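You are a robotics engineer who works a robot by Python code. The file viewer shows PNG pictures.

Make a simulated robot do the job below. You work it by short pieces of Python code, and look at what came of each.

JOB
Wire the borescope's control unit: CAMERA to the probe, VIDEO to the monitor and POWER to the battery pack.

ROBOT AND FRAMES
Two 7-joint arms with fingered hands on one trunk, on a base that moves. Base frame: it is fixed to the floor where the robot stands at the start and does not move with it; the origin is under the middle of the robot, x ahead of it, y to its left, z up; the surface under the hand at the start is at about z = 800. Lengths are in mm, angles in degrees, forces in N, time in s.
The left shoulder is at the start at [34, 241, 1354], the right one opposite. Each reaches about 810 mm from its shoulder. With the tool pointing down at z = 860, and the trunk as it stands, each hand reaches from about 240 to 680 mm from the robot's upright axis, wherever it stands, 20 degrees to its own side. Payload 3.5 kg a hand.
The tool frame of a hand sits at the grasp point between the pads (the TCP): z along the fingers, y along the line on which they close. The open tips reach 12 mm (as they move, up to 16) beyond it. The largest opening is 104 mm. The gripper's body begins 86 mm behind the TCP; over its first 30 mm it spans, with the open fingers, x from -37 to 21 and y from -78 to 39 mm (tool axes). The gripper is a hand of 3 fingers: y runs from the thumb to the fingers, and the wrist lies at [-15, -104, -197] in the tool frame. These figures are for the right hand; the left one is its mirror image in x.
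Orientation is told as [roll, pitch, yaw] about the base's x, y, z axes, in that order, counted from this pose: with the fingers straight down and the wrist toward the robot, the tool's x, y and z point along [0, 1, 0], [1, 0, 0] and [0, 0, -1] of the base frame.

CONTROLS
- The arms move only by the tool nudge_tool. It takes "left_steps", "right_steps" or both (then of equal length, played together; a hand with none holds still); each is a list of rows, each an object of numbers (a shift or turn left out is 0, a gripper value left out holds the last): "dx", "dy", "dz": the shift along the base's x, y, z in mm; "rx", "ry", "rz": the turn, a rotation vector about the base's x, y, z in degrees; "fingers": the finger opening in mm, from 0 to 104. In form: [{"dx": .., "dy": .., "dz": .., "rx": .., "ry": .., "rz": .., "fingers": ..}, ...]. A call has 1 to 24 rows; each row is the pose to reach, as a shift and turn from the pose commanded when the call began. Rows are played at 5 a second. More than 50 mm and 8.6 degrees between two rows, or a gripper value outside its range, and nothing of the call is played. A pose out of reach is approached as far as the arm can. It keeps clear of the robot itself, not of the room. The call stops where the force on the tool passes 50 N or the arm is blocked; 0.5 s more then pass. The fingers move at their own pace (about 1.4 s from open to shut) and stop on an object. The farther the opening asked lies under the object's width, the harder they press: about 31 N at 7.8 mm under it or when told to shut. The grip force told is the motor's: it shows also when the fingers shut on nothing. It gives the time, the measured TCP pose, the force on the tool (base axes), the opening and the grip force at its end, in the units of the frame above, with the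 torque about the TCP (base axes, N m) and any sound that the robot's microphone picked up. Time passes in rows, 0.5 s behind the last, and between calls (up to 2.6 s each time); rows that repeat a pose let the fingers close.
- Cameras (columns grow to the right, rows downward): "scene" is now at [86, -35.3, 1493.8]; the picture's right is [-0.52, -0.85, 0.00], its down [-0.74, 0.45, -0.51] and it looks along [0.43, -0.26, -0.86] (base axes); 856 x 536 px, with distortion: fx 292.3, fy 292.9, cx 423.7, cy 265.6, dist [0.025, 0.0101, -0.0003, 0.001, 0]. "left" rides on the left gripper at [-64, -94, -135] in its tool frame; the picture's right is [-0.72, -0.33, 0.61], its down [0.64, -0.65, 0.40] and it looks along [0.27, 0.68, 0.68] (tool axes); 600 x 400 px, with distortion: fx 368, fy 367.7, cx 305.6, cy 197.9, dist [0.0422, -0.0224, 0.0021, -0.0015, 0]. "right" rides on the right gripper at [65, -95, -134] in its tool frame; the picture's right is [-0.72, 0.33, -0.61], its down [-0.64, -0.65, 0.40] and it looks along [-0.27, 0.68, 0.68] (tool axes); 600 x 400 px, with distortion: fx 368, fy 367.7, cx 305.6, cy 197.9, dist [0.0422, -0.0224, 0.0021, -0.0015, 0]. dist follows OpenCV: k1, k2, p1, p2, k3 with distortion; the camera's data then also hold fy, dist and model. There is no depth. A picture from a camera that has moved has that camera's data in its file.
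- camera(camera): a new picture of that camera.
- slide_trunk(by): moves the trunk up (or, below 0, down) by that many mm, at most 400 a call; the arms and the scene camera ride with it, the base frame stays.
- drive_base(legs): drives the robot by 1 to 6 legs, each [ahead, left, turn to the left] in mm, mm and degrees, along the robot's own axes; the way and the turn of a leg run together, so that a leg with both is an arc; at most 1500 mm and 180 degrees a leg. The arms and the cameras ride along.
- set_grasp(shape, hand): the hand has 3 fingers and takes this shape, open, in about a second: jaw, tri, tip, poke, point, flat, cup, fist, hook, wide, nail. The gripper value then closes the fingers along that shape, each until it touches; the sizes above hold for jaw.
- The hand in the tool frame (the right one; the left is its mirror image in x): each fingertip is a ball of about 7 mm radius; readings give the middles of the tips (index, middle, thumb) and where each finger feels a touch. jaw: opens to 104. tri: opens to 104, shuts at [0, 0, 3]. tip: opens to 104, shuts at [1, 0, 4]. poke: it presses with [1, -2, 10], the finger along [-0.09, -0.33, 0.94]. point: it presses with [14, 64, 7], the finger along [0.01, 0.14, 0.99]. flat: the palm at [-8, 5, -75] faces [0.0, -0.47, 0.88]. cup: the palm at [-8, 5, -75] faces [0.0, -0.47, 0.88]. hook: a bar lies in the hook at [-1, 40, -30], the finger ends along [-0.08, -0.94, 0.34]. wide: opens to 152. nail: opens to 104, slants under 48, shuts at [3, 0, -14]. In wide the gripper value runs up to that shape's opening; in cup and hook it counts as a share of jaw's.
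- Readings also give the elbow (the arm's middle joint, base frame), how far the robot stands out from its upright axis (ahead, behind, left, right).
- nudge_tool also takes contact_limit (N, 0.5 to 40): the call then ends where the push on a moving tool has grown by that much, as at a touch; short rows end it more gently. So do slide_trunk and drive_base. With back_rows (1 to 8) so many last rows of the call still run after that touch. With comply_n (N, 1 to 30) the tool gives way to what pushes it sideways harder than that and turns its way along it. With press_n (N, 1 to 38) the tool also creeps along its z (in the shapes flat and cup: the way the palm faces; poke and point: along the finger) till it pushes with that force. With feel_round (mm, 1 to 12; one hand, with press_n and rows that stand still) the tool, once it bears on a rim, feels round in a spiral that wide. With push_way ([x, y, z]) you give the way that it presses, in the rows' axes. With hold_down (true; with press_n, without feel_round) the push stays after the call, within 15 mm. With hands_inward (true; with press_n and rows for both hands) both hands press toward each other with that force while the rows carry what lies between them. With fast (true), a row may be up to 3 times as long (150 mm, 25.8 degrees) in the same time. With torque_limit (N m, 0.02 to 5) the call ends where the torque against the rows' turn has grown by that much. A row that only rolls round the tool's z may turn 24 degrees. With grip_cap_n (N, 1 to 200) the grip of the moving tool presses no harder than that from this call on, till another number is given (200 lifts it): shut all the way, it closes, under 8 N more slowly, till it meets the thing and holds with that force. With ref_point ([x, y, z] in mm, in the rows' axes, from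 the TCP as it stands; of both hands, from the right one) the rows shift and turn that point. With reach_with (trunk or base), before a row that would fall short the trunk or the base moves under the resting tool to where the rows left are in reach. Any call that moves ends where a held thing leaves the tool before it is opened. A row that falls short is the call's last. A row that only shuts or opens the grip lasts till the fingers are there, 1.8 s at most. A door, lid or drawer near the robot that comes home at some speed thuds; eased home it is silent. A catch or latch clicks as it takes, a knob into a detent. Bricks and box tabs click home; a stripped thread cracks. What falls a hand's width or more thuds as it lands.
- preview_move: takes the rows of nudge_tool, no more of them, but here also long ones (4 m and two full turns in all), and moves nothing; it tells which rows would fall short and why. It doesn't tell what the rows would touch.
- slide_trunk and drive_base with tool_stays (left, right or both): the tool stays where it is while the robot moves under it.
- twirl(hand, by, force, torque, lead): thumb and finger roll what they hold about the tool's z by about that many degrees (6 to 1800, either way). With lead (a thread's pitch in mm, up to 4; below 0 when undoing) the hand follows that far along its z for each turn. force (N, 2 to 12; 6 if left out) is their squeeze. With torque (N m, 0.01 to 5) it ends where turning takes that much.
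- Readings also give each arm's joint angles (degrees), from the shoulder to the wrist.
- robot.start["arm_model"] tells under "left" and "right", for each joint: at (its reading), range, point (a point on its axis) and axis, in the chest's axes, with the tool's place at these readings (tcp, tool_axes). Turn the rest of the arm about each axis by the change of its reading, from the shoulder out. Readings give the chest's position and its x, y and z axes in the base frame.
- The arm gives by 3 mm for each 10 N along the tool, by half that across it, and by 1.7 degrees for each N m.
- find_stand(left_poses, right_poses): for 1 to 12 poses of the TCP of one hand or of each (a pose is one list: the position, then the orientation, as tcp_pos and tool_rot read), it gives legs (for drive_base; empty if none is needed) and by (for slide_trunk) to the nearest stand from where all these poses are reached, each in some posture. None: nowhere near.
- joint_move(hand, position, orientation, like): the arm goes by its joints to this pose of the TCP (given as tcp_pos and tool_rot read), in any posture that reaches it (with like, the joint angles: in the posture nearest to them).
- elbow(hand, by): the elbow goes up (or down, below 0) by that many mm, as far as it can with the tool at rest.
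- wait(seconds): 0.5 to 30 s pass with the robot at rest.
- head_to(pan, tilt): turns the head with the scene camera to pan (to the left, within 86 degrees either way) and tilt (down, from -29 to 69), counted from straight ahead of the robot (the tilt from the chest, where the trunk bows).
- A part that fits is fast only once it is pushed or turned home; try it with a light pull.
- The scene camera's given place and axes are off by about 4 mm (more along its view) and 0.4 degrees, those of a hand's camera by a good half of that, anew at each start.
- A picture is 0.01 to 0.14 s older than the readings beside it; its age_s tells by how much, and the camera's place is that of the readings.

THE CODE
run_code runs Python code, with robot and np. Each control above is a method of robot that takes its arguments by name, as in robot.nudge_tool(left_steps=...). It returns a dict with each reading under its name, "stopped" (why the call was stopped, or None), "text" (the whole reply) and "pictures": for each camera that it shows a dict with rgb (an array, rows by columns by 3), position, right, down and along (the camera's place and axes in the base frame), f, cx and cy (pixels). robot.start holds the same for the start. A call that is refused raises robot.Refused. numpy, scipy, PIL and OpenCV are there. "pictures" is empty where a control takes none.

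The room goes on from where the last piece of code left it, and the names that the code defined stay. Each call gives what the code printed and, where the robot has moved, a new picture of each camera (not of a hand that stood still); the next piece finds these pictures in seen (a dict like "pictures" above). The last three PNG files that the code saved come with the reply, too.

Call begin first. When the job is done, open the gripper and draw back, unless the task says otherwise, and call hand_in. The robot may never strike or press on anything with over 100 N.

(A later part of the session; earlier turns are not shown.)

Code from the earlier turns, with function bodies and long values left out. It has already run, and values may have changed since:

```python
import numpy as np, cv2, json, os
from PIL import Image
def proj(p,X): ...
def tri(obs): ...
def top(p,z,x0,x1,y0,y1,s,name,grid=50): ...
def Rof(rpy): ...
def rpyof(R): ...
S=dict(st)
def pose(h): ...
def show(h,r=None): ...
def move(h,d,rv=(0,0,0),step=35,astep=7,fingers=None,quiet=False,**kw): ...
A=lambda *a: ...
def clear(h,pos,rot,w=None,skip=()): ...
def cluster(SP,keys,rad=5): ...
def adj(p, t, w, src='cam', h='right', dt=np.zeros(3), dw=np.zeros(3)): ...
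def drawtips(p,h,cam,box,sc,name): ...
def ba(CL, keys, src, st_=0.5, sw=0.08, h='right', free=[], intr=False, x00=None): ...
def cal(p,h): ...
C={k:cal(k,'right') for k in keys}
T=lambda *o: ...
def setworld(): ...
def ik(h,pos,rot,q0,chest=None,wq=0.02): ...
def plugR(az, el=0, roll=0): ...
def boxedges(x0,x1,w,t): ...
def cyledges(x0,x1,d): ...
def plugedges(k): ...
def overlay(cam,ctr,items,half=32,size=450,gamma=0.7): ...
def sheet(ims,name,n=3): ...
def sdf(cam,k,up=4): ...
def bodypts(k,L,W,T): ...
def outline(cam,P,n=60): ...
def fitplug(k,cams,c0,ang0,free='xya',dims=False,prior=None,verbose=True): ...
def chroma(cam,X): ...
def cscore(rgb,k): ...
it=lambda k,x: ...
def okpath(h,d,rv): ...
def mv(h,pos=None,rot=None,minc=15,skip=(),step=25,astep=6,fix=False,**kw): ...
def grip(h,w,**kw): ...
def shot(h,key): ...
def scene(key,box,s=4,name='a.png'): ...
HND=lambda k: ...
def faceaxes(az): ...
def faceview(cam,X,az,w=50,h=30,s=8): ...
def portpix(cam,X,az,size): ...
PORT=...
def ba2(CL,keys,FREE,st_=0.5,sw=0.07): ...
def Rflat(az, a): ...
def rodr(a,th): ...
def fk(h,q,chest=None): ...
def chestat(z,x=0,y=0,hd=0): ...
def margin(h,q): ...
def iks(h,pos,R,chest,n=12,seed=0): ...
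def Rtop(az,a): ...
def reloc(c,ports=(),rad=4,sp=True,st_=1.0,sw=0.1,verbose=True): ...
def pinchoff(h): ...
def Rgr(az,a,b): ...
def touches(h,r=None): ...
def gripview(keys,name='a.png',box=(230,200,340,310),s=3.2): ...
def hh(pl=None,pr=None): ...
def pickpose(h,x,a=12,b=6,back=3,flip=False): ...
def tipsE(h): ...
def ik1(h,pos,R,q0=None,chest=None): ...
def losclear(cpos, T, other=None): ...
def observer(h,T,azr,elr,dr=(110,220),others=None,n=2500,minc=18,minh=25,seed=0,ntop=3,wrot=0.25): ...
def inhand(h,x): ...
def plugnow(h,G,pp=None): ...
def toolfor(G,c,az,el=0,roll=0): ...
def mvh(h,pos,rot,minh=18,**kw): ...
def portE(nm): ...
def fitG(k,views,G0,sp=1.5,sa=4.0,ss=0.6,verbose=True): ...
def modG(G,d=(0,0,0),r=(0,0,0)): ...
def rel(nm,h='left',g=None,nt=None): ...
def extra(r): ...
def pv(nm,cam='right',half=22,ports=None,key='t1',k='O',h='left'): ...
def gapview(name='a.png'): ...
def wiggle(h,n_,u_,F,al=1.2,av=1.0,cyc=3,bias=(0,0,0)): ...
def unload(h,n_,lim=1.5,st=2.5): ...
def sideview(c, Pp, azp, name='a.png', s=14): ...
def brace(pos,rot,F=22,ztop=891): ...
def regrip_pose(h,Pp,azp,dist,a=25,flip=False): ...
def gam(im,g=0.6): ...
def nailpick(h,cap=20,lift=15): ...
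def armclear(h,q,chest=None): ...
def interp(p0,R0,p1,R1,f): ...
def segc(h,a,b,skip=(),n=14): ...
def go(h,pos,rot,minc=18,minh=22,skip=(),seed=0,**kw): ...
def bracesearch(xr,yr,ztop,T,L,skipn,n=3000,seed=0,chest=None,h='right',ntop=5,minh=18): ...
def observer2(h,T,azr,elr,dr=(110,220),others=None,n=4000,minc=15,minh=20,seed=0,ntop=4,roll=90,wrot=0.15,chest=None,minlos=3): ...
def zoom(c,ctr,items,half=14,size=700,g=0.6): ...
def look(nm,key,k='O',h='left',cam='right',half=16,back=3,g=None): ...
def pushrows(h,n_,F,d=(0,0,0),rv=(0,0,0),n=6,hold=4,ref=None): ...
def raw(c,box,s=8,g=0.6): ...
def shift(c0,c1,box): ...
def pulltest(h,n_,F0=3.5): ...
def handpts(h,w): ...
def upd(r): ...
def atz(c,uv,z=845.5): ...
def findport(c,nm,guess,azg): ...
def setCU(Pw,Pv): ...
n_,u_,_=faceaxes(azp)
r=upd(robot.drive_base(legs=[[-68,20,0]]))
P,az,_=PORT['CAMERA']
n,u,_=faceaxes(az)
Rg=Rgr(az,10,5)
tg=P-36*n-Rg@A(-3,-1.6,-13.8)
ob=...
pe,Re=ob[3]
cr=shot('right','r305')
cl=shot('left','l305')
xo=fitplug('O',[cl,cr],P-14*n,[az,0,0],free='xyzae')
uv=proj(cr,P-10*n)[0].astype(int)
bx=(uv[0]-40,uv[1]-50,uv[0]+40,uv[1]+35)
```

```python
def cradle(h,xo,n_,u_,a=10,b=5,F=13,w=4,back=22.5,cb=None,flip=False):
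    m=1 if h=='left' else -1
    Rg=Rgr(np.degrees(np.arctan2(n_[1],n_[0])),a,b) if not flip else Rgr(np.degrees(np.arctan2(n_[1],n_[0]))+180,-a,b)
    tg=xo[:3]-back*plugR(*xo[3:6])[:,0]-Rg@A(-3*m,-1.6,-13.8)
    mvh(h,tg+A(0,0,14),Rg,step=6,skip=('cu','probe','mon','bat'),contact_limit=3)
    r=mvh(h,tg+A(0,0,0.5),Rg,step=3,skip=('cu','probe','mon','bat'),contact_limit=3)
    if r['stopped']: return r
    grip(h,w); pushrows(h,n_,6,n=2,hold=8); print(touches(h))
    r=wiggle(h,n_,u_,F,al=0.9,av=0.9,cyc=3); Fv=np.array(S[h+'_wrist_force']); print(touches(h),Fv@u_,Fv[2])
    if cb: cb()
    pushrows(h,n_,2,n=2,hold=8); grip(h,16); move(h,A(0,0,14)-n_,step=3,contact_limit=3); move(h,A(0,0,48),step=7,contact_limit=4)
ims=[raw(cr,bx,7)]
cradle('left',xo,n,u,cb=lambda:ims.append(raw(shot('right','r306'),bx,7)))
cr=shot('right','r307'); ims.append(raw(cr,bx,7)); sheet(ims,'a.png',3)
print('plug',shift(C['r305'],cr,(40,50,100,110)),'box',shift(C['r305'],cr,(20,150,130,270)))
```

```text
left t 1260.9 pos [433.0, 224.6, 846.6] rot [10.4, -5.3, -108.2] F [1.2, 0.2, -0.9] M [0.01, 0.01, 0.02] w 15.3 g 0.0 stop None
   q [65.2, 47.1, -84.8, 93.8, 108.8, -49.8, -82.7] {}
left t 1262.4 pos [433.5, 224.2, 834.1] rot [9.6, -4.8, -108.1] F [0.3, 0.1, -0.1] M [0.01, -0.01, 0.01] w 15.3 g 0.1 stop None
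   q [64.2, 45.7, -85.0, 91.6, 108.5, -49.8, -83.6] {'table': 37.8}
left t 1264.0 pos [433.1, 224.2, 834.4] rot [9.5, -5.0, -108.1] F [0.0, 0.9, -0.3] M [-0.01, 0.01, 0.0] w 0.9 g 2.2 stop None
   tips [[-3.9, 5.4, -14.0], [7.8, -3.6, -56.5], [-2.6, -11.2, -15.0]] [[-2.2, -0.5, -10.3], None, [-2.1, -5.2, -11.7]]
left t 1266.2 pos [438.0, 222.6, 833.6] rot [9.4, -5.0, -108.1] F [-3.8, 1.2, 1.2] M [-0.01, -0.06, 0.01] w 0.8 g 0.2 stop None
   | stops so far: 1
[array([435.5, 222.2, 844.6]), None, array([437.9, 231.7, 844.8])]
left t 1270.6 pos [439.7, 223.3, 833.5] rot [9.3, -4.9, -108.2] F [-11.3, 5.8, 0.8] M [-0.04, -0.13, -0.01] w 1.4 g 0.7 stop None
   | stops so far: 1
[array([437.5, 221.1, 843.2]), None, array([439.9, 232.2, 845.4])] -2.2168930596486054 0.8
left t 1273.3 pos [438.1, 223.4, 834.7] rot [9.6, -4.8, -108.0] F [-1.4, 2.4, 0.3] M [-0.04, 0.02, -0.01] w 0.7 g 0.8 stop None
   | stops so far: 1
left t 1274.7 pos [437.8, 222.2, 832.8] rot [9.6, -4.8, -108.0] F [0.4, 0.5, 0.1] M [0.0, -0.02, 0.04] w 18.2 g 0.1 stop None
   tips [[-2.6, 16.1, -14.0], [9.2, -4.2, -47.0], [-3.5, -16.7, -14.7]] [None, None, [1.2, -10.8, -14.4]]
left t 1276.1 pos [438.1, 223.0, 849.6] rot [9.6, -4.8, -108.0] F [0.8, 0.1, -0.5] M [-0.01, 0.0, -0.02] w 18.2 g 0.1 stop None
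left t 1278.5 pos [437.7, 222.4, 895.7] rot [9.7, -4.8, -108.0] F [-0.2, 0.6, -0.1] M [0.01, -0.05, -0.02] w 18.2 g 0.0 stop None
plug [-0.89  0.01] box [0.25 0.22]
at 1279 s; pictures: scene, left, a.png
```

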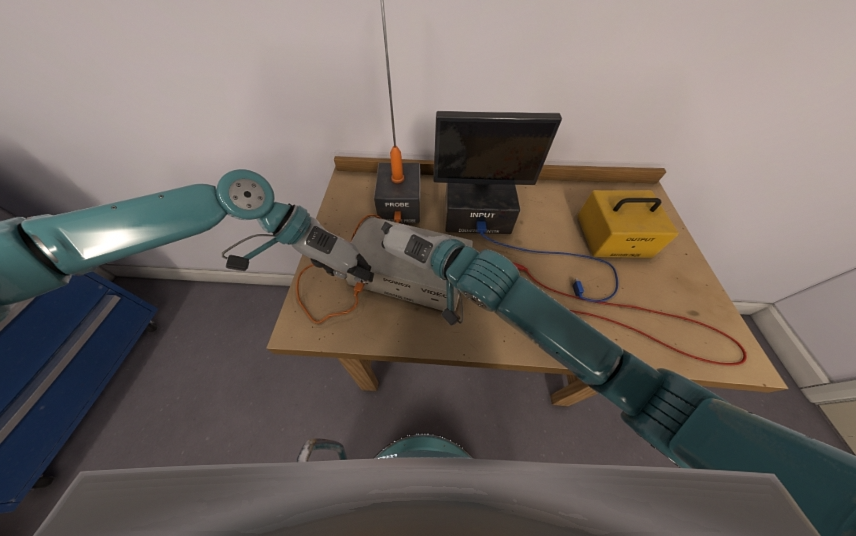

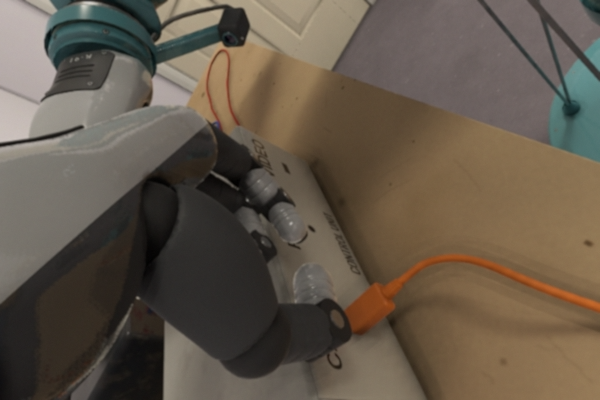

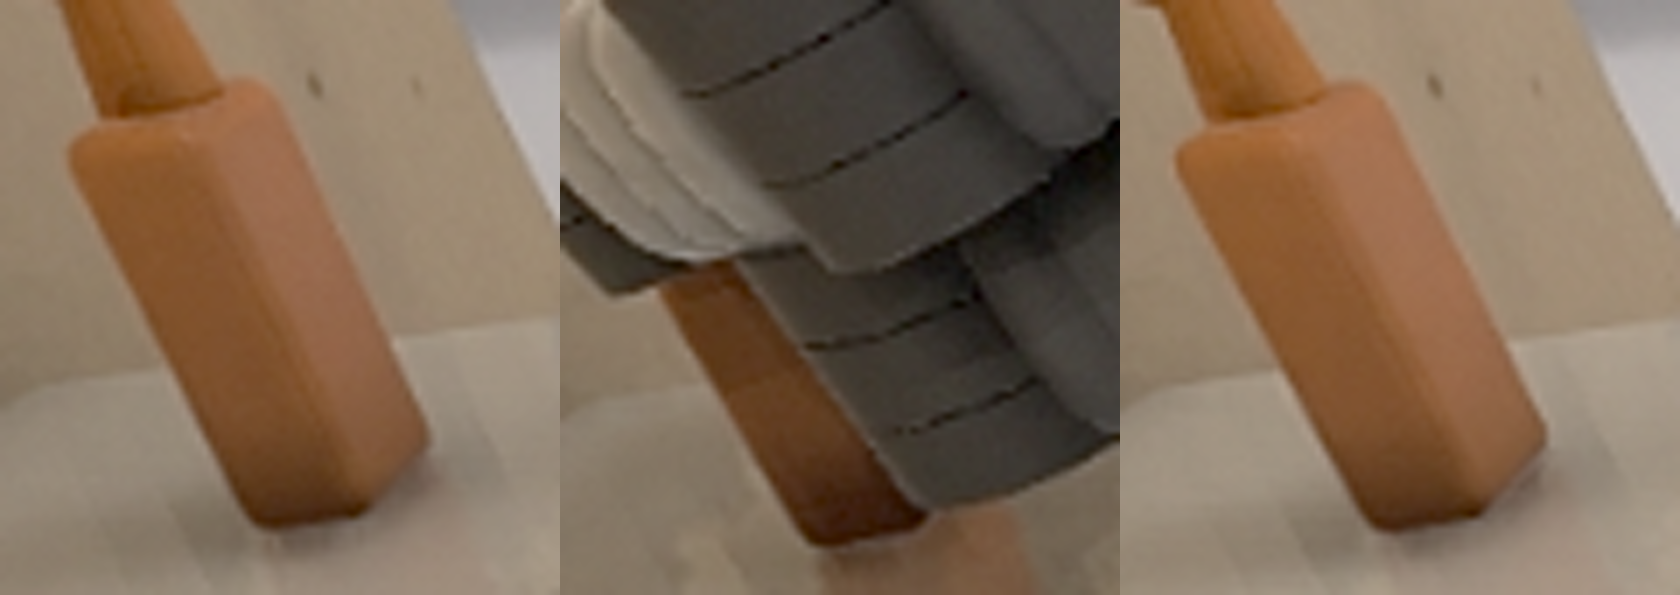

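```python
go('right',A(470,-60,1000),Rof([-20,-15,55]))
go('left',A(440,200,1000),Rgr(20,8,5))
r=upd(robot.drive_base(legs=[[0,-230,0.2]])); print(r['stopped'],r['robot x, y, heading'])
r=upd(robot.slide_trunk(by=-30,tool_stays='both')); print(r['stopped'],r['chest position']); show('left'); show('right')
go('right',A(480,-400,990),Rof([-10,-10,35]))
go('left',A(500,-215,920),Rof([0,0,-60]))
cl=reloc(shot('left','l310')); cr=reloc(shot('right','r310'))
top(cl,803,380,600,-420,-90,3.5,'a.png')
```

```text
right t 1281.9 pos [470.6, -59.4, 1001.5] rot [-20.5, -15.0, 55.1] F [0.6, -0.2, 0.4] M [0.01, 0.02, 0.0] w 0.0 g 0.1 stop None
   q [31.1, 42.7, -30.2, 132.1, 39.5, -66.8, -4.0] {'cu': 29.0}
left t 1283.9 pos [441.3, 200.2, 1000.1] rot [8.3, -4.8, -70.8] F [0.5, -0.4, -0.6] M [0.0, -0.03, -0.01] w 18.2 g 0.0 stop None
   q [81.8, 54.4, -82.3, 122.7, 74.9, -49.0, -3.3] {'cu': 28.6}
None [6.7, -139.2, 0.4]
None [49.9, -137.5, 1206.2]
left t 1287.0 pos [440.5, -25.7, 1001.2] rot [8.2, -5.1, -70.6] F [0.1, -0.3, -0.4] M [0.0, -0.01, -0.01] w 18.2 g 0.1 stop None
right t 1287.0 pos [471.4, -283.9, 1001.1] rot [-20.5, -15.2, 55.2] F [0.1, -0.2, 0.9] M [0.02, -0.01, -0.03] w 0.0 g 0.0 stop None
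right t 1289.2 pos [479.9, -398.8, 991.0] rot [-10.1, -9.9, 35.1] F [0.2, -0.9, 0.4] M [-0.01, -0.01, -0.01] w 0.0 g 0.1 stop None
   q [28.1, 55.2, -14.3, 129.7, 52.9, -72.3, 6.3] {}
left t 1291.5 pos [499.0, -213.7, 919.6] rot [0.0, -0.1, -59.8] F [0.2, -0.1, -1.1] M [0.01, -0.02, 0.0] w 18.2 g 0.1 stop None
   q [81.2, 13.3, -85.0, 88.7, 63.5, -55.1, 18.0] {}
reloc n 6 shift [ 0.47 -0.28  0.38] turn [-0.04 -0.01  0.02] rms px 0.09
reloc n 11 shift [-0.71 -0.5  -0.28] turn [-0.03 -0.01 -0.02] rms px 0.13
at 1293 s; pictures: scene, right, left, a.png
```

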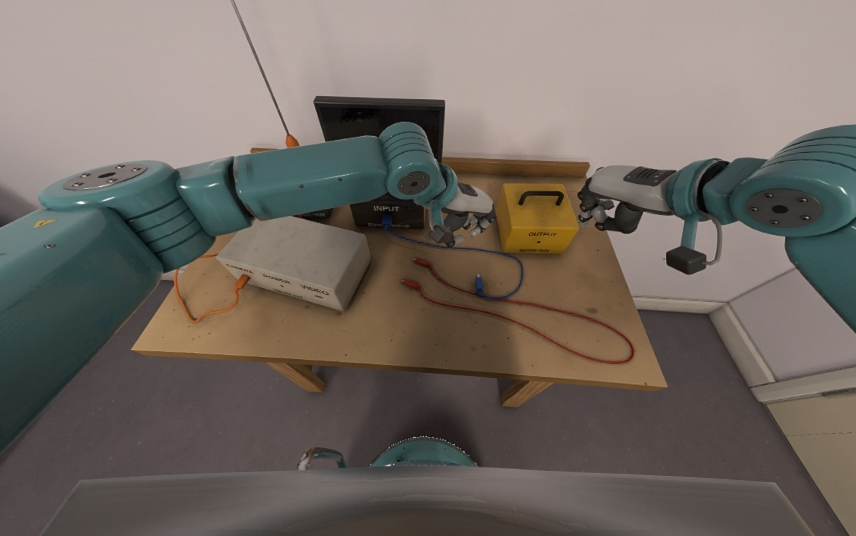

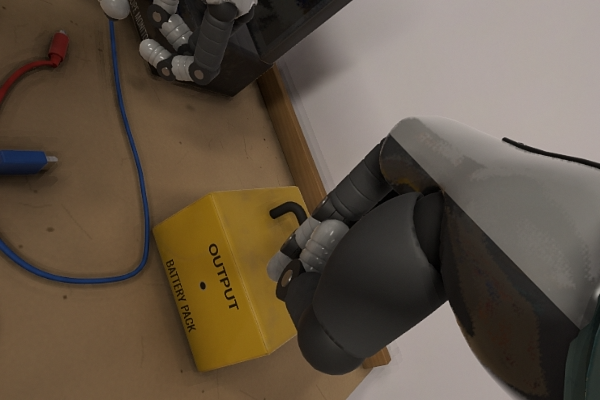

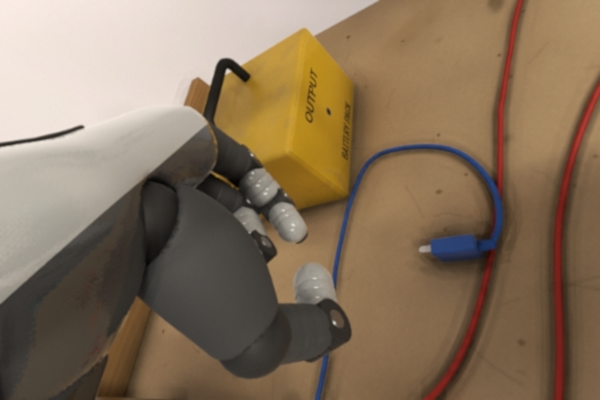

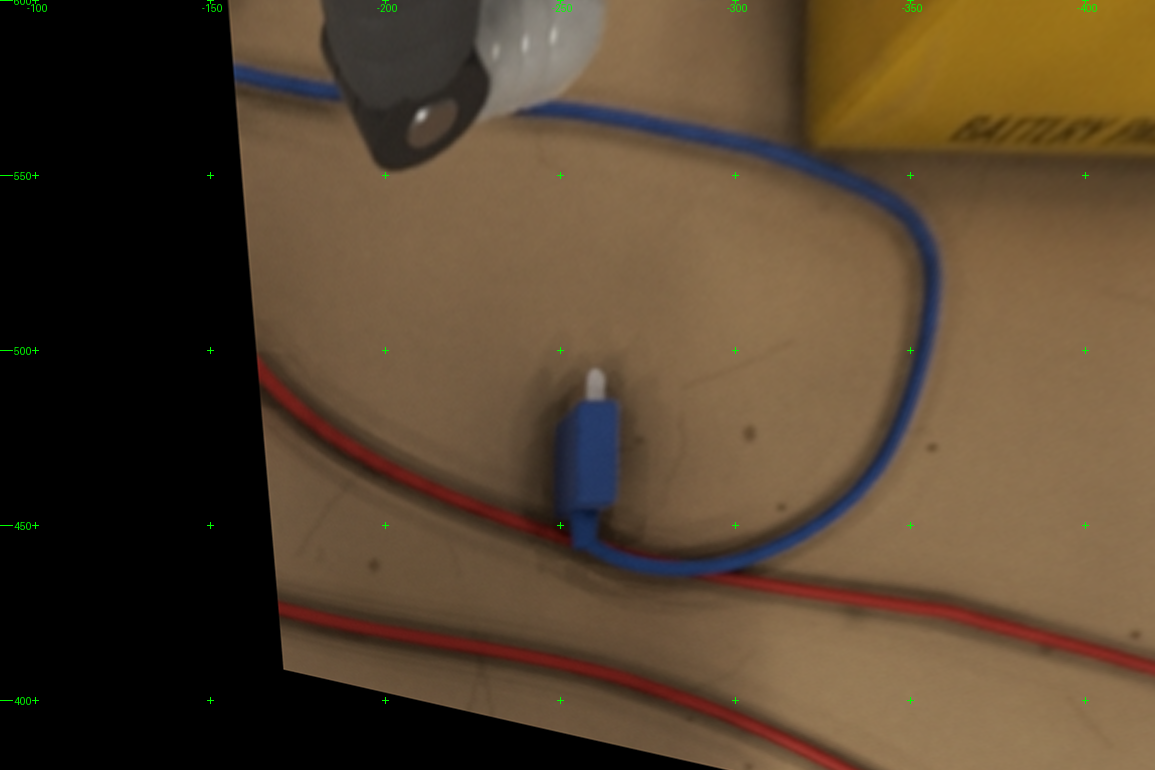

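```python
x=fitplug('B',[cl,cr],A(468,-254,810.5),[-1,0,90],free='xyar'); xB1=x.copy()
sheet([overlay(c,x[:3],it('B',x),half=30,size=500) for c in (cl,cr)],'a.png',2)
upd(robot.set_grasp(shape='tip',hand='left')); grip('left',28)
R=Rgr(x[3],8,0); t=A(x[0]-2,x[1],811.5)-R@pinchoff('left'); print(t,clear('left',t,R),ik1('left',t,R))
Gt=(R.T@(x[:3]-t),R.T@plugR(*x[3:6]))
for spot,a_ in (((385,-45),50),((400,-60),35),((380,-60),20)):
  for roll in (90,55,45):
    tt,RR=toolfor(Gt,A(*spot,813),a_,0,roll); q,e=ik1('left',tt,RR); print(spot,a_,roll,rpyof(RR).round(),{k:v for k,v in clear('left',tt,RR,12).items() if v<40},q.round(),round(e,1),armclear('left',q))
```

```text
B c [ 465.99 -254.41  810.5 ] az,el,roll [-1.22  0.   87.47] dims [27.  20.  11.5] med|r| 0.32
left t 1295.7 pos [499.0, -213.6, 919.6] rot [0.1, -0.1, -59.8] F [0.2, -0.7, -0.1] M [0.02, -0.03, 0.03] w 27.5 g 0.1 stop None
   tips [[0.3, 21.3, 4.7], [9.2, -4.2, -47.0], [1.2, -22.1, 2.8]] None
[ 462.72 -254.79  815.11] {'table': 1.8, 'cu': 142.4, 'mon': 157.0, 'screen': 190.3, 'probe': 296.2, 'rod': 333.6, 'bat': 80.3} (array([ 71.71,   5.04, -91.11,  74.7 ,  73.78, -43.22, -25.83]), 7.35286123746857e-05)
(385, -45) 50 90 [  8.   3. -40.] {'table': 3.7} [ 64.  41. -95. 127.  21. -69.  54.] 0.0 63.5
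(385, -45) 50 55 [  8. -32. -40.] {'table': -1.4} [ 43.  53. -97. 126. -47. -49.  88.] 0.0 59.0
(385, -45) 50 45 [  8. -42. -40.] {'table': -3.4} [ 35.  53. -93. 120. -69. -48. 104.] 0.0 39.4
(400, -60) 35 90 [  8.   3. -55.] {'table': 3.7} [ 63.  41. -90. 122.  30. -58.  33.] 0.0 49.7
(400, -60) 35 55 [  8. -32. -55.] {'table': -1.4, 'cu': 33.4} [ 31.  53. -74. 119. -33. -19.  69.] 0.0 47.7
(400, -60) 35 45 [  8. -42. -55.] {'table': -3.4, 'cu': 31.2} [ 27.  53. -74. 114. -87. -19. 119.] 0.0 26.7
(380, -60) 20 90 [  8.   3. -70.] {'table': 3.7} [ 61.  44. -89. 123.  40. -52.  13.] 0.0 49.9
(380, -60) 20 55 [  8. -32. -70.] {'table': -1.4, 'cu': 32.4} [ 36.  57. -76. 116.  21.  -1.  15.] 0.0 41.8
(380, -60) 20 45 [  8. -42. -70.] {'table': -3.4, 'cu': 31.1} [ 30.  56. -74. 109.  25.  15.   7.] 0.0 26.6
at 1296 s; pictures: scene, left, a.png
```

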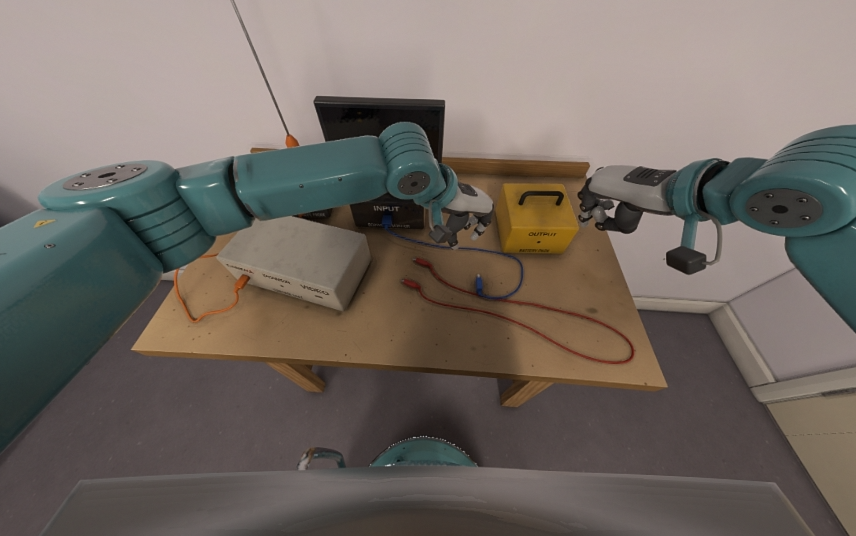

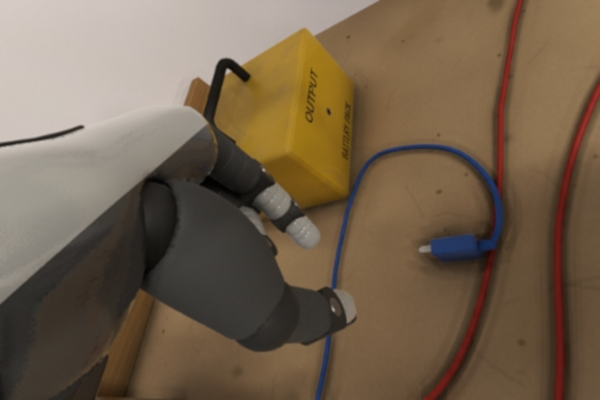

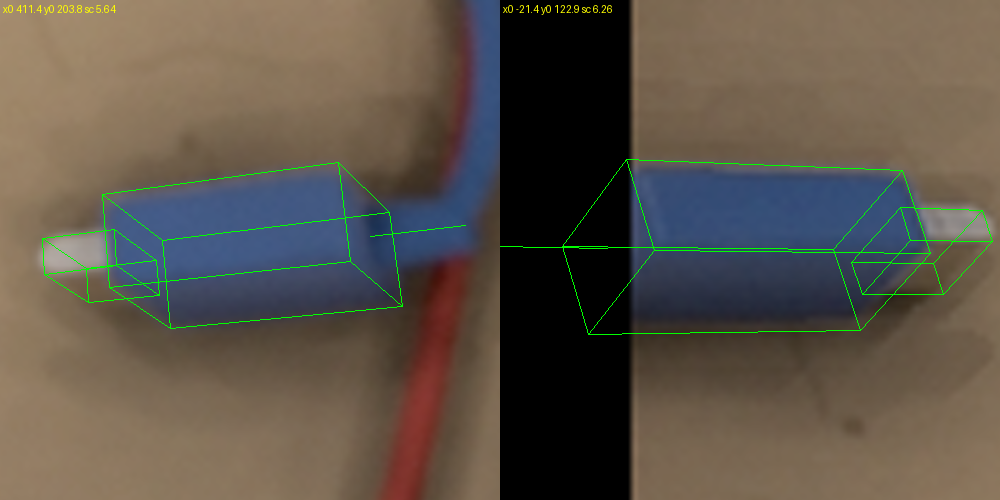

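```python
R=Rgr(xB1[3],8,0); t=A(xB1[0]-0.5,xB1[1],814)-R@pinchoff('left')
mvh('left',t+A(0,0,35),R,skip=('table',),fix=True,step=20)
mvh('left',t,R,skip=('table',),step=4,contact_limit=3)
grip('left',0,grip_cap_n=6); print(touches('left'))
grip('left',0,grip_cap_n=18); print(touches('left')); pg=pose('left')
G=(pg[1].T@(xB1[:3]-pg[0]),pg[1].T@plugR(xB1[3],0,90)); print(G[0])
move('left',[0,0,50],step=8); r=upd(robot.wait(seconds=1)); print(r.get('left_touch'))
```

```text
left t 1298.7 pos [463.7, -254.1, 852.6] rot [8.2, 0.1, -91.0] F [-0.5, -0.4, -0.4] M [0.0, 0.01, 0.01] w 27.5 g 0.0 stop None
   q [76.6, 6.7, -91.1, 79.9, 74.9, -45.5, -21.1] {}
left t 1301.0 pos [466.4, -253.9, 817.3] rot [8.2, 0.0, -91.5] F [0.1, 0.4, -0.3] M [-0.02, 0.01, 0.03] w 27.5 g 0.0 stop None
   q [72.8, 5.1, -92.0, 74.8, 74.9, -42.7, -25.9] {}
left t 1302.6 pos [466.4, -253.7, 817.3] rot [8.2, 0.0, -91.5] F [0.8, -0.2, 0.5] M [0.0, 0.02, -0.02] w 7.2 g 6.2 stop None
   tips [[-0.8, 11.1, 3.9], [8.9, -3.2, -50.4], [0.2, -10.3, 2.9]] [[0.5, 7.1, 4.2], None, [0.4, -4.5, 2.9]]
[array([ 467.3, -260.8,  813.2]), None, array([ 467.3, -249.2,  814.5])]
left t 1303.4 pos [466.3, -253.9, 817.8] rot [8.3, 0.0, -91.4] F [0.8, -0.2, 1.8] M [0.03, 0.0, -0.01] w 4.9 g 18.2 stop None
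   tips [[-5.8, 10.3, 3.9], [7.6, -1.2, -58.1], [2.1, -7.8, 1.3]] [[-3.7, 6.6, 4.1], None, [-0.7, -3.9, 3.1]]
[array([ 463.1, -260.4,  813.2]), None, array([ 466.2, -250. ,  814.6])]
[-1.35  0.52  7.18]
left t 1305.4 pos [464.5, -254.0, 868.6] rot [7.9, -0.1, -91.3] F [0.7, 0.4, -0.2] M [0.02, 0.01, -0.04] w 4.7 g 17.9 stop None
[[-3.4, 7.1, 4.3], None, [-2.0, -4.9, 2.9]]
at 1307 s; pictures: scene, left
```

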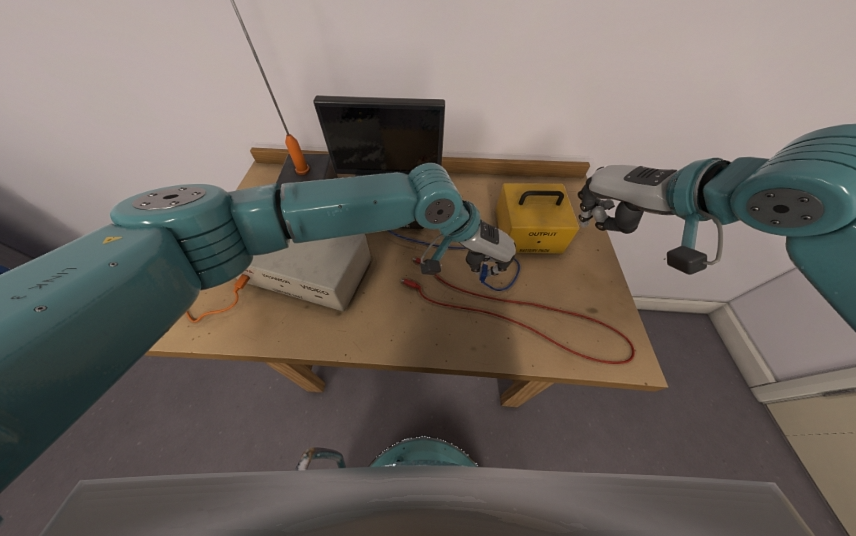

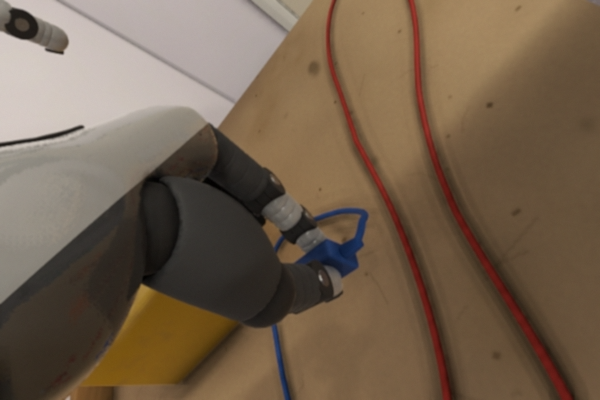

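```python
tt,RR=toolfor(G,A(440,-230,950),10,0,90); mvh('left',tt,RR,step=20)
tt,RR=toolfor(G,A(350,-110,960),55,0,90); mvh('left',tt,RR,step=15,astep=5)
r=upd(robot.drive_base(legs=[[-70,30,0]],contact_limit=2.5)); print(r['stopped'],r['robot x, y, heading']); show('left'); print(plugnow('left',G),S['left_touch'])
```

```text
left t 1308.2 pos [440.6, -228.7, 957.6] rot [8.7, 0.0, -80.0] F [0.5, -0.6, -0.2] M [0.0, 0.0, 0.01] w 5.3 g 17.9 stop None
   q [86.2, 13.9, -86.1, 101.2, 66.6, -57.4, 7.3] {}
Traceback (most recent call last):
  File "code205", line 3, in <module>
    tt,RR=toolfor(G,A(350,-110,960),55,0,90); mvh('left',tt,RR,step=15,astep=5)
                                              ~~~^^^^^^^^^^^^^^^^^^^^^^^^^^^^^^
  File "code74", line 6, in mvh
    return mv(h,pos,rot,**kw)
  File "code29", line 14, in mv
    d,rv=delta(h,pos,rot); okpath(h,d,rv)
                           ~~~~~~^^^^^^^^
  File "code29", line 5, in okpath
    if 'every row is in reach' not in r['text']: raise RuntimeError(r['text'])
                                                 ^^^^^^^^^^^^^^^^^^^^^^^^^^^^^
RuntimeError: left hand would fall short: row 9 (row 9: the arm would meet the robot's body; short by 5.0 mm and 2.0 degrees; the last pose is in reach with the trunk moved by 50.0 mm; with reach_with the robot looks for a place from which the rows are in reach)
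left fingertips at the last pose, as now bent (base frame): [[356.0, -119.0, 962.0], [348.0, -109.0, 1026.0], [342.0, -105.0, 964.0]]
at 1308 s; pictures: scene, left
```

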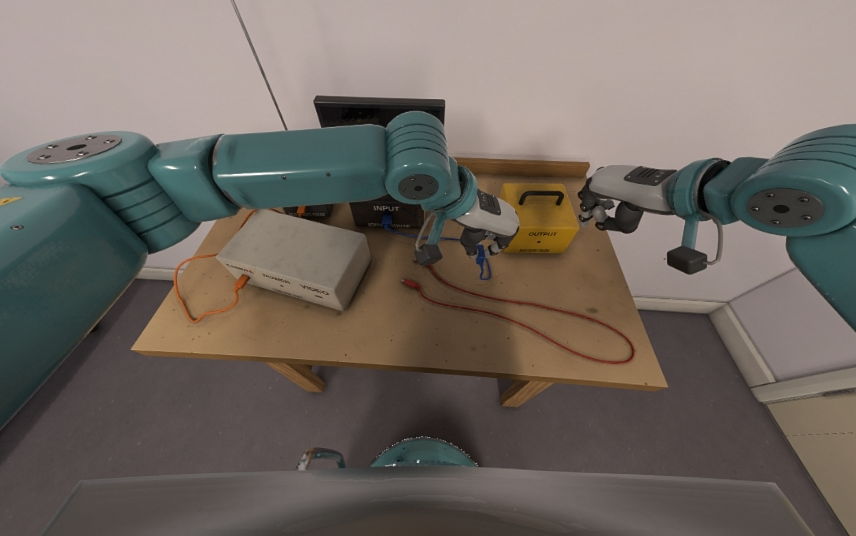

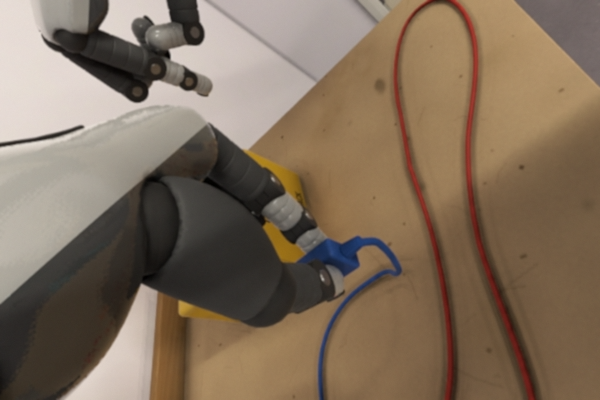

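```python
import inspect
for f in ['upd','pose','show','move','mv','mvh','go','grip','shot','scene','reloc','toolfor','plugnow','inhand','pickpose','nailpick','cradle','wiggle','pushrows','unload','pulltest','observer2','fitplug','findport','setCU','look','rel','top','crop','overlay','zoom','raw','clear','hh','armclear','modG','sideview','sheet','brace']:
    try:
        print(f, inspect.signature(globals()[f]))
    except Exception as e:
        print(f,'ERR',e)
import time
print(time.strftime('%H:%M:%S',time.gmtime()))
show()
```

```text
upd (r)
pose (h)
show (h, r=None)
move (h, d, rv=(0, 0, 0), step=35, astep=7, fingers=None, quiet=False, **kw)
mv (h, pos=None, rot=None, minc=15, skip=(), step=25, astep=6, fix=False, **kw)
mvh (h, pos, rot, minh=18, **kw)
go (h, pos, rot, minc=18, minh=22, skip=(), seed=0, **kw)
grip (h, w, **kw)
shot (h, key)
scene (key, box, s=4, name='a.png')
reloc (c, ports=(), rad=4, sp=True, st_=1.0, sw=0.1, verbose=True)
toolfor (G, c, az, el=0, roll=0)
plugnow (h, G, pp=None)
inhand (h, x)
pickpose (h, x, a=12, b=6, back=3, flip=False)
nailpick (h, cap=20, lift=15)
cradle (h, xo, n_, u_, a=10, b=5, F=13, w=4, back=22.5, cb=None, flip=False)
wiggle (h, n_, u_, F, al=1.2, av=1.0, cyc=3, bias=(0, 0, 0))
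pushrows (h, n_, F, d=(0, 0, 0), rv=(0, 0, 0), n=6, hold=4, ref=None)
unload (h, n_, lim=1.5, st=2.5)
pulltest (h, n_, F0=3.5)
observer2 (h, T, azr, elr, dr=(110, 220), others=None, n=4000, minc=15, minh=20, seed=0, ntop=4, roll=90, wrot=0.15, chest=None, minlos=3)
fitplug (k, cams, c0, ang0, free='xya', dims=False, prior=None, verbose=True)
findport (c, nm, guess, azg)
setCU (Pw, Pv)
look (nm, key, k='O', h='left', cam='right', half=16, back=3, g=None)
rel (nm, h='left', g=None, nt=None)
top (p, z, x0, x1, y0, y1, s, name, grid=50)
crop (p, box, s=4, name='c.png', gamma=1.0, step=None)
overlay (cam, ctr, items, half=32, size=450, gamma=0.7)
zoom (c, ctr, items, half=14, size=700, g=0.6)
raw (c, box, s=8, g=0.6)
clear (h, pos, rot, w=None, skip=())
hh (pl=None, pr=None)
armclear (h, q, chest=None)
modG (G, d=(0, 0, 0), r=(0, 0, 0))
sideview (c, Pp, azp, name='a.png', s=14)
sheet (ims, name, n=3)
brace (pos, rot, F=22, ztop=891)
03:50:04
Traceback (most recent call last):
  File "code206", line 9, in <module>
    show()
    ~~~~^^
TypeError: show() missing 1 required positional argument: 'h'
at 1308 s; pictures: none, as the robot has not moved
```

```python
show('left');show('right')
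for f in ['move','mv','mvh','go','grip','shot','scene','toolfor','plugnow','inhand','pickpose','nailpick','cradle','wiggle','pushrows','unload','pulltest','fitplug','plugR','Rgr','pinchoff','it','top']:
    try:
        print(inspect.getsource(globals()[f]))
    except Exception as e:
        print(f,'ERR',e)
```

```text
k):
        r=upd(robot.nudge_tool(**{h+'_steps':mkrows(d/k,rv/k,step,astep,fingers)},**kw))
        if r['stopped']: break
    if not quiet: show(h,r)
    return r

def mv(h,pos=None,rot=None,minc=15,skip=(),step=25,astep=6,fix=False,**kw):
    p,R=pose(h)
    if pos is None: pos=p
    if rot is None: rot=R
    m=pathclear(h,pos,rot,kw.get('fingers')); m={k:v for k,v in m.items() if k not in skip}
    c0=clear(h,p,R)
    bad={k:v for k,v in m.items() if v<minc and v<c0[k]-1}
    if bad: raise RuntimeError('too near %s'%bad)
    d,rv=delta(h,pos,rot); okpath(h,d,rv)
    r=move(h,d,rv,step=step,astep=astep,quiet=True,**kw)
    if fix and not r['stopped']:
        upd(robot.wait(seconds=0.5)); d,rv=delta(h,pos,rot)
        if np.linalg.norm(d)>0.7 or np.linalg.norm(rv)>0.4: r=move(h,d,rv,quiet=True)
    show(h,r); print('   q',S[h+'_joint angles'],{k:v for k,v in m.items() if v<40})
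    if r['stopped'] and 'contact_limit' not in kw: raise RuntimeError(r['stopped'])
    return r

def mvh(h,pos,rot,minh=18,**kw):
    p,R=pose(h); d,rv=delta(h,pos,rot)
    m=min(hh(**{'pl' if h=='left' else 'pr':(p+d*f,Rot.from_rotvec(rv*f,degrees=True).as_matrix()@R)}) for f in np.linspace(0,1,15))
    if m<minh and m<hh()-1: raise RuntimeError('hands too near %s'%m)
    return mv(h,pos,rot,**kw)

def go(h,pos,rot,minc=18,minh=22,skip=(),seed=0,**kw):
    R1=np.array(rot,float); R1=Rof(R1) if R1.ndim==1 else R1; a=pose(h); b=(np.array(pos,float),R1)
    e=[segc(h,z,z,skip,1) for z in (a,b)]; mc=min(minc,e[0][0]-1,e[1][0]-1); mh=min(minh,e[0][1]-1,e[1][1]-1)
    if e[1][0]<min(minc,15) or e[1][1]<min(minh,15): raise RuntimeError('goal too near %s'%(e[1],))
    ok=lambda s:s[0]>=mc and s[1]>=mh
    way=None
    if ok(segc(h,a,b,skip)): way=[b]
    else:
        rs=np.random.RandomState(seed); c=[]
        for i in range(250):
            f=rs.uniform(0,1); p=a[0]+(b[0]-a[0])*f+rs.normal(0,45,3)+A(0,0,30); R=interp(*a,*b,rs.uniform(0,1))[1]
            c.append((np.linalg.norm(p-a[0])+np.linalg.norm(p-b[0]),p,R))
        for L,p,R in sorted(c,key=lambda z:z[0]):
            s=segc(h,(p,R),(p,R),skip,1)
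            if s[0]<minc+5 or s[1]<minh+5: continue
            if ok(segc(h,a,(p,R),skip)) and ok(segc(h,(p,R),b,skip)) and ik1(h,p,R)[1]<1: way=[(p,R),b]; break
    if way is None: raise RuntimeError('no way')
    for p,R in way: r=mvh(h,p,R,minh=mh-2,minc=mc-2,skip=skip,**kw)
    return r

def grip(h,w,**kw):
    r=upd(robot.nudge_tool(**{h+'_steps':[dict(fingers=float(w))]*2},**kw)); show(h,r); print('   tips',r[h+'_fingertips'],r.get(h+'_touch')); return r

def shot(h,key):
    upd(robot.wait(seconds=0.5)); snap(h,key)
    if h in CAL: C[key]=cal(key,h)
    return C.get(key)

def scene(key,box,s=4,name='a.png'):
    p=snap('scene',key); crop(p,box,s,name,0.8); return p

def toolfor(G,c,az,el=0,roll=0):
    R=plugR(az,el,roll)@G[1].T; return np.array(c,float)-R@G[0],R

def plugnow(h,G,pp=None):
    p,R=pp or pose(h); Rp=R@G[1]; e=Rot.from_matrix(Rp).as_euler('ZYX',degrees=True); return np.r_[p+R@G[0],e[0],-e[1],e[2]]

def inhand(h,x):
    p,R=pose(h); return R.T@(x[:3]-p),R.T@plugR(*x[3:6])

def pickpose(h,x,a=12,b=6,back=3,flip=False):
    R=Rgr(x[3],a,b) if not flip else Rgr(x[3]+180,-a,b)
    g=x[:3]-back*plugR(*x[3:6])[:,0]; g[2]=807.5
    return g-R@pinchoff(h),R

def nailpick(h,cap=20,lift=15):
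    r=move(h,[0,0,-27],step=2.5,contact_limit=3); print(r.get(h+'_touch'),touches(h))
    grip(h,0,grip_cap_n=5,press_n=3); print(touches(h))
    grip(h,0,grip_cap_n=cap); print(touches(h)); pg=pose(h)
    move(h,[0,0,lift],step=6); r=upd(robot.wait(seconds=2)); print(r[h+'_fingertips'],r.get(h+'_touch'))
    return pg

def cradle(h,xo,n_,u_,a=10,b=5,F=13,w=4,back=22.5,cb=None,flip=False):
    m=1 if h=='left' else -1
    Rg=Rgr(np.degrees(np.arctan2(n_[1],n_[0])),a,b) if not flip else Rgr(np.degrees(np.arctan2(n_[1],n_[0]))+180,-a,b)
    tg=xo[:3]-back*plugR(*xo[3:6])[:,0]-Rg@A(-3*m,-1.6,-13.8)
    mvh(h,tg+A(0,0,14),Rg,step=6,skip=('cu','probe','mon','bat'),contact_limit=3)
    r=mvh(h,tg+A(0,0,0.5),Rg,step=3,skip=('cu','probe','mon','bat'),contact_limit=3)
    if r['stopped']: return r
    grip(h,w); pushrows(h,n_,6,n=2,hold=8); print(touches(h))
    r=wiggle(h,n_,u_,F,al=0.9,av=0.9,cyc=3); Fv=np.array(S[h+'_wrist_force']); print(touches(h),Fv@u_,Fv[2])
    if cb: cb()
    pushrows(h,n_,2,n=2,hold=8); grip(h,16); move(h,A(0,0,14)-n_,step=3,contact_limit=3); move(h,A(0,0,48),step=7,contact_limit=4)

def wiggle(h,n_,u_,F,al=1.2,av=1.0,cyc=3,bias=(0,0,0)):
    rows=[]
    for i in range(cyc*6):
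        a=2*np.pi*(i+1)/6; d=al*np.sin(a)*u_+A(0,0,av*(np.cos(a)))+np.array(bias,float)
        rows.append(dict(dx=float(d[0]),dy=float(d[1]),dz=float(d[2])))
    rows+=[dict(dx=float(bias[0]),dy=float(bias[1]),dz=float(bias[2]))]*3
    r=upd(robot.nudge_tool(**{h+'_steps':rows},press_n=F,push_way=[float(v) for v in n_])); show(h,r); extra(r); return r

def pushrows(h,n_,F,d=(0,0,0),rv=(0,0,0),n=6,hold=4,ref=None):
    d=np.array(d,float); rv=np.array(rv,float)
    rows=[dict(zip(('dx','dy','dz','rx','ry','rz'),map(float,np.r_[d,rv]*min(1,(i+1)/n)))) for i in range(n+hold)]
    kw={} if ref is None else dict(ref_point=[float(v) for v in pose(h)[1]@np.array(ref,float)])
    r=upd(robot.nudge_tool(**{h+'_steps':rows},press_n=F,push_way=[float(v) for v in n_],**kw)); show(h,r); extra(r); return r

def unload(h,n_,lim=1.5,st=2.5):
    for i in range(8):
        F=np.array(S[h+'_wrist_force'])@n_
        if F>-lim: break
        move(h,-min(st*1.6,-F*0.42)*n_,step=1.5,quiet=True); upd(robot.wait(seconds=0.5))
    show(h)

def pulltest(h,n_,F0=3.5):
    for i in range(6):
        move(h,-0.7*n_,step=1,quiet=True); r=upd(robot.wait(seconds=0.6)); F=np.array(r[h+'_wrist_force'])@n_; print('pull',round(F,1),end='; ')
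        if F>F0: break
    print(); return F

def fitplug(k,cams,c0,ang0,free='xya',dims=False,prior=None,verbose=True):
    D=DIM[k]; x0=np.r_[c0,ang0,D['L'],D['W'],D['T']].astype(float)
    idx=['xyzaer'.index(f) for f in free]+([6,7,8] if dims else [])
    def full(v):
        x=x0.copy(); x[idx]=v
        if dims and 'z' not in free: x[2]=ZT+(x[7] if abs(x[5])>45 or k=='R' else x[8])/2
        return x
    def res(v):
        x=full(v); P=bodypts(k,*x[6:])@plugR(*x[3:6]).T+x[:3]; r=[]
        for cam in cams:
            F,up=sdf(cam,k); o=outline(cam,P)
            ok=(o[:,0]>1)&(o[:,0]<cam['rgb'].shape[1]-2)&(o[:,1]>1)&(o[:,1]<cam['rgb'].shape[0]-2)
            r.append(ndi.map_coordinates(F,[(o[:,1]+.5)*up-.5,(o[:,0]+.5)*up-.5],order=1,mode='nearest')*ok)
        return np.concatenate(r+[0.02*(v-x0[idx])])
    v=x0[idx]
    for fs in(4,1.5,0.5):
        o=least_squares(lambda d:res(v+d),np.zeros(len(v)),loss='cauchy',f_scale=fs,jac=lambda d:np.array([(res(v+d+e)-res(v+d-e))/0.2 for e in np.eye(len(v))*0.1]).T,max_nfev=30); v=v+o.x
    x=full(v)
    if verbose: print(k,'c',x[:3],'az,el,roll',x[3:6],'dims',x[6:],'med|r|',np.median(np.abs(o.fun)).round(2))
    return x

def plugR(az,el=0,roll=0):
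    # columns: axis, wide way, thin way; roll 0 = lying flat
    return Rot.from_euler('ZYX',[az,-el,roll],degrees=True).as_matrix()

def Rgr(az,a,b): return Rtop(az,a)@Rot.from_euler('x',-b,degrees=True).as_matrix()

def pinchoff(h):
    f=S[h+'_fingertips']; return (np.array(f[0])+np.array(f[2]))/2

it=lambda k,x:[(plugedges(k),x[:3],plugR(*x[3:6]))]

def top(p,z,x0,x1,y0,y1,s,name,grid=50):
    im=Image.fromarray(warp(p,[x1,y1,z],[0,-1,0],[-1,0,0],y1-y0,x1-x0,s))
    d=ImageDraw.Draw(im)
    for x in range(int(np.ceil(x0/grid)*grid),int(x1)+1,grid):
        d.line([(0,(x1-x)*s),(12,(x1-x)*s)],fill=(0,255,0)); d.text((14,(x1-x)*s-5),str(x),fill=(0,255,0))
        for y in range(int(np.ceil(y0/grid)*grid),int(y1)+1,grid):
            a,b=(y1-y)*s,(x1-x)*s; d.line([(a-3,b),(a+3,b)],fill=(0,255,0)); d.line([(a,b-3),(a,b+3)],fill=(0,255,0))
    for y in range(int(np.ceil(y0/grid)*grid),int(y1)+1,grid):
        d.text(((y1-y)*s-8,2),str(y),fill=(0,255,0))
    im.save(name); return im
at 1308 s; pictures: none, as the robot has not moved
```

```python
show('left');show('right')
p=scene('s200',(200,100,700,480),2,'a.png')
top(C['s200'],803,250,800,-700,300,1.2,'b.png')
print(S.get('left_fingertips'), S.get('left_touch'))
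```

```text
left t 1308.2 pos [440.6, -228.7, 957.6] rot [8.7, 0.0, -80.0] F [0.5, -0.6, -0.2] M [0.0, 0.0, 0.01] w 5.3 g 17.9 stop None
right t 1308.2 pos [479.8, -398.7, 991.0] rot [-10.1, -9.9, 35.1] F [-1.1, 0.2, 0.0] M [0.01, -0.04, 0.01] w 0.0 g 0.0 stop None
Traceback (most recent call last):
  File "code208", line 3, in <module>
    top(C['s200'],803,250,800,-700,300,1.2,'b.png')
        ~^^^^^^^^
KeyError: 's200'
at 1308 s; pictures: a.png
```

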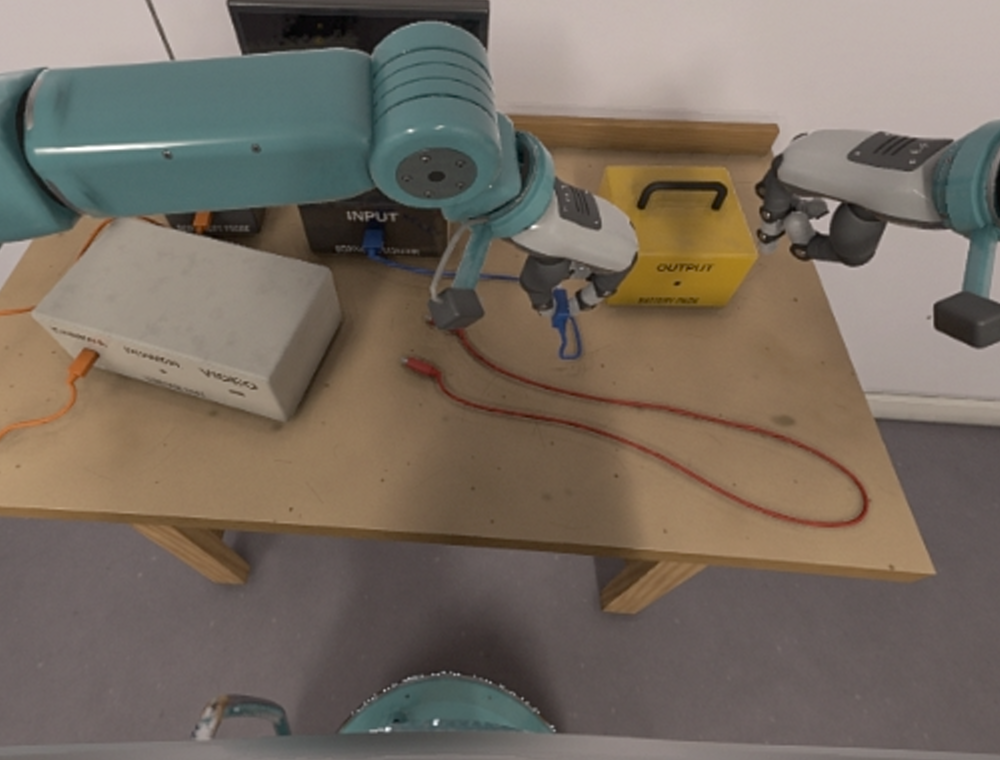

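```python
print(plugnow('left',G))
pl=robot.camera(camera='left')['pictures']['left']; pr=robot.camera(camera='right')['pictures']['right']
Image.fromarray(np.hstack([pl['rgb'],pr['rgb']])).resize((1800,600)).save('a.png')
print(S['chest_pos'] if 'chest_pos' in S else [k for k in S])
```

```text
[ 440.45 -229.25  950.3    10.18    0.4    90.  ]
['stopped', 'text', 't', 'left_tcp_pos', 'left_tool_rot', 'left_wrist_force', 'left_moment', 'left_width', 'left_gripper_force', 'left_shape', 'left_fingertips', 'left_joint angles', 'left_elbow', 'right_tcp_pos', 'right_tool_rot', 'right_wrist_force', 'right_moment', 'right_width', 'right_gripper_force', 'right_shape', 'right_fingertips', 'right_joint angles', 'right_elbow', 'trunk travel left (down, up)', 'robot x, y, heading', 'stands out', 'chest position', 'chest axes', 'head pan, tilt', 'pictures', 'arm_model', "left joints allow a turn about the tool's z of", "right joints allow a turn about the tool's z of", 'left_mean force', 'right_mean force', 'right_touch', 'stopped in row 16 (right hand)', 'right hand out of reach, approached as far as the arm can', 'stops so far', 'stopped in row 5 (right hand)', 'stopped in row 8 (right hand)', 'stopped in row 9 (right hand)', 'stopped in row 4 (right hand)', 'stopped in row 6 (right hand)', 'stopped in row 7 (right hand)', 'stopped in row 14 (right hand)', 'left_touch', 'stopped in row 10 (left hand)', 'stopped in row 9 (left hand)', 'stopped in row 10 (right hand)', 'right_still pressing with', 'heard', 'stopped in row 11 (left hand)', 'stopped in row 15 (left hand)', 'stopped in row 4 (left hand)', 'stopped in row 5 (left hand)', 'stopped in row 11 (right hand)', 'stopped in row 3 (left hand)', 'stopped in row 7 (left hand)']
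at 1308 s; pictures: a.png
```

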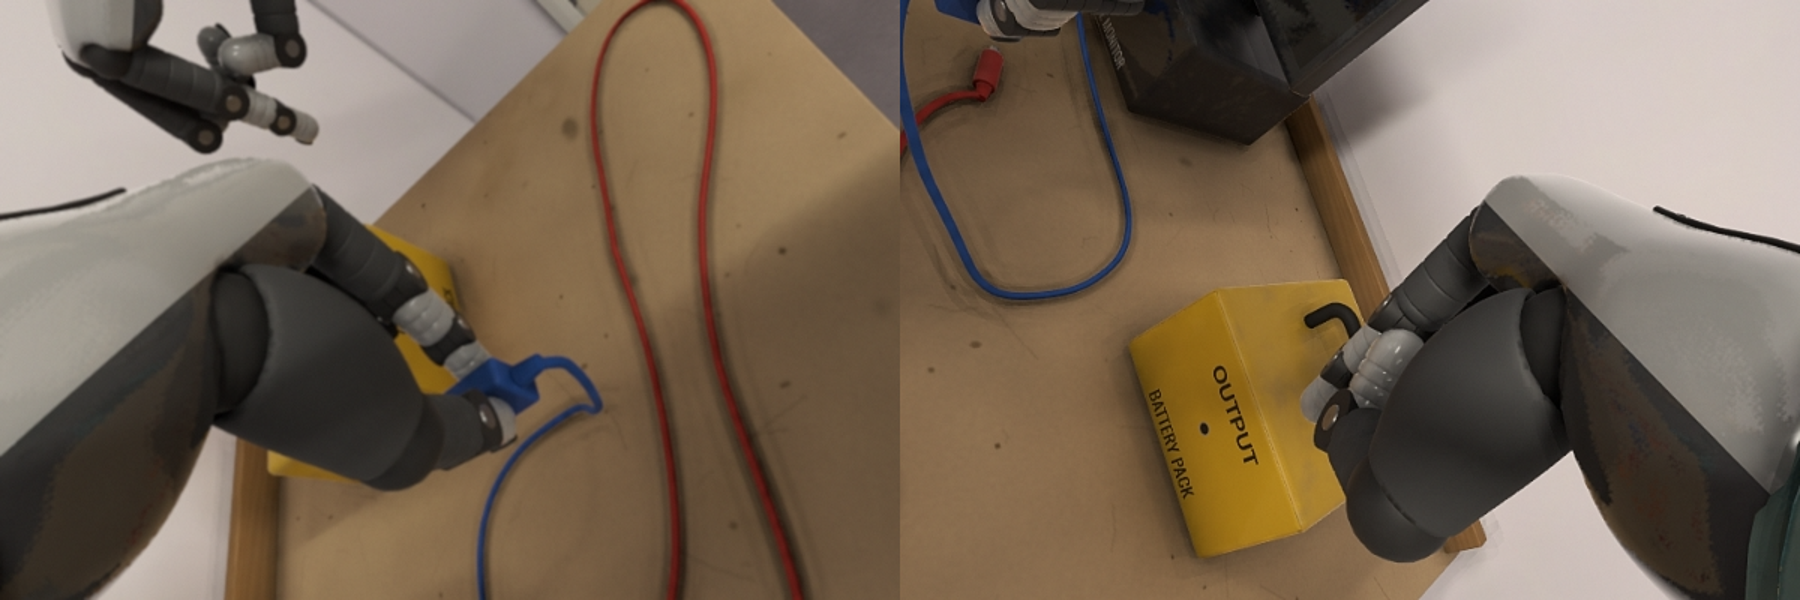

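```python
r=upd(robot.slide_trunk(by=110,contact_limit=3)); show('left',r); print(S['chest position'])
r=upd(robot.drive_base(legs=[[-60,110,0]],contact_limit=3)); show('left',r); print(S['robot x, y, heading'], r['stopped'])
x=plugnow('left',G); print(x, np.linalg.norm(x[:3]-14*plugR(*x[3:6])[:,0]-A(594,-52,845)))
p=scene('s201',(200,100,700,480),2,'a.png')
```

```text
left t 1315.7 pos [442.4, -229.3, 1067.0] rot [8.6, 0.1, -80.1] F [0.3, 0.8, -0.8] M [0.03, -0.01, -0.02] w 5.2 g 18.0 stop None
[25.9, -136.8, 1312.3]
left t 1319.1 pos [382.5, -121.8, 1067.1] rot [8.5, 0.1, -80.2] F [-0.1, -0.1, -0.1] M [-0.01, -0.04, -0.02] w 5.3 g 18.0 stop None
[-54.9, -29.5, -0.1] None
[ 382.32 -122.35 1059.8     9.98    0.2    90.1 ] 319.7629848947203
at 1319 s; pictures: scene, right, left, a.png
```

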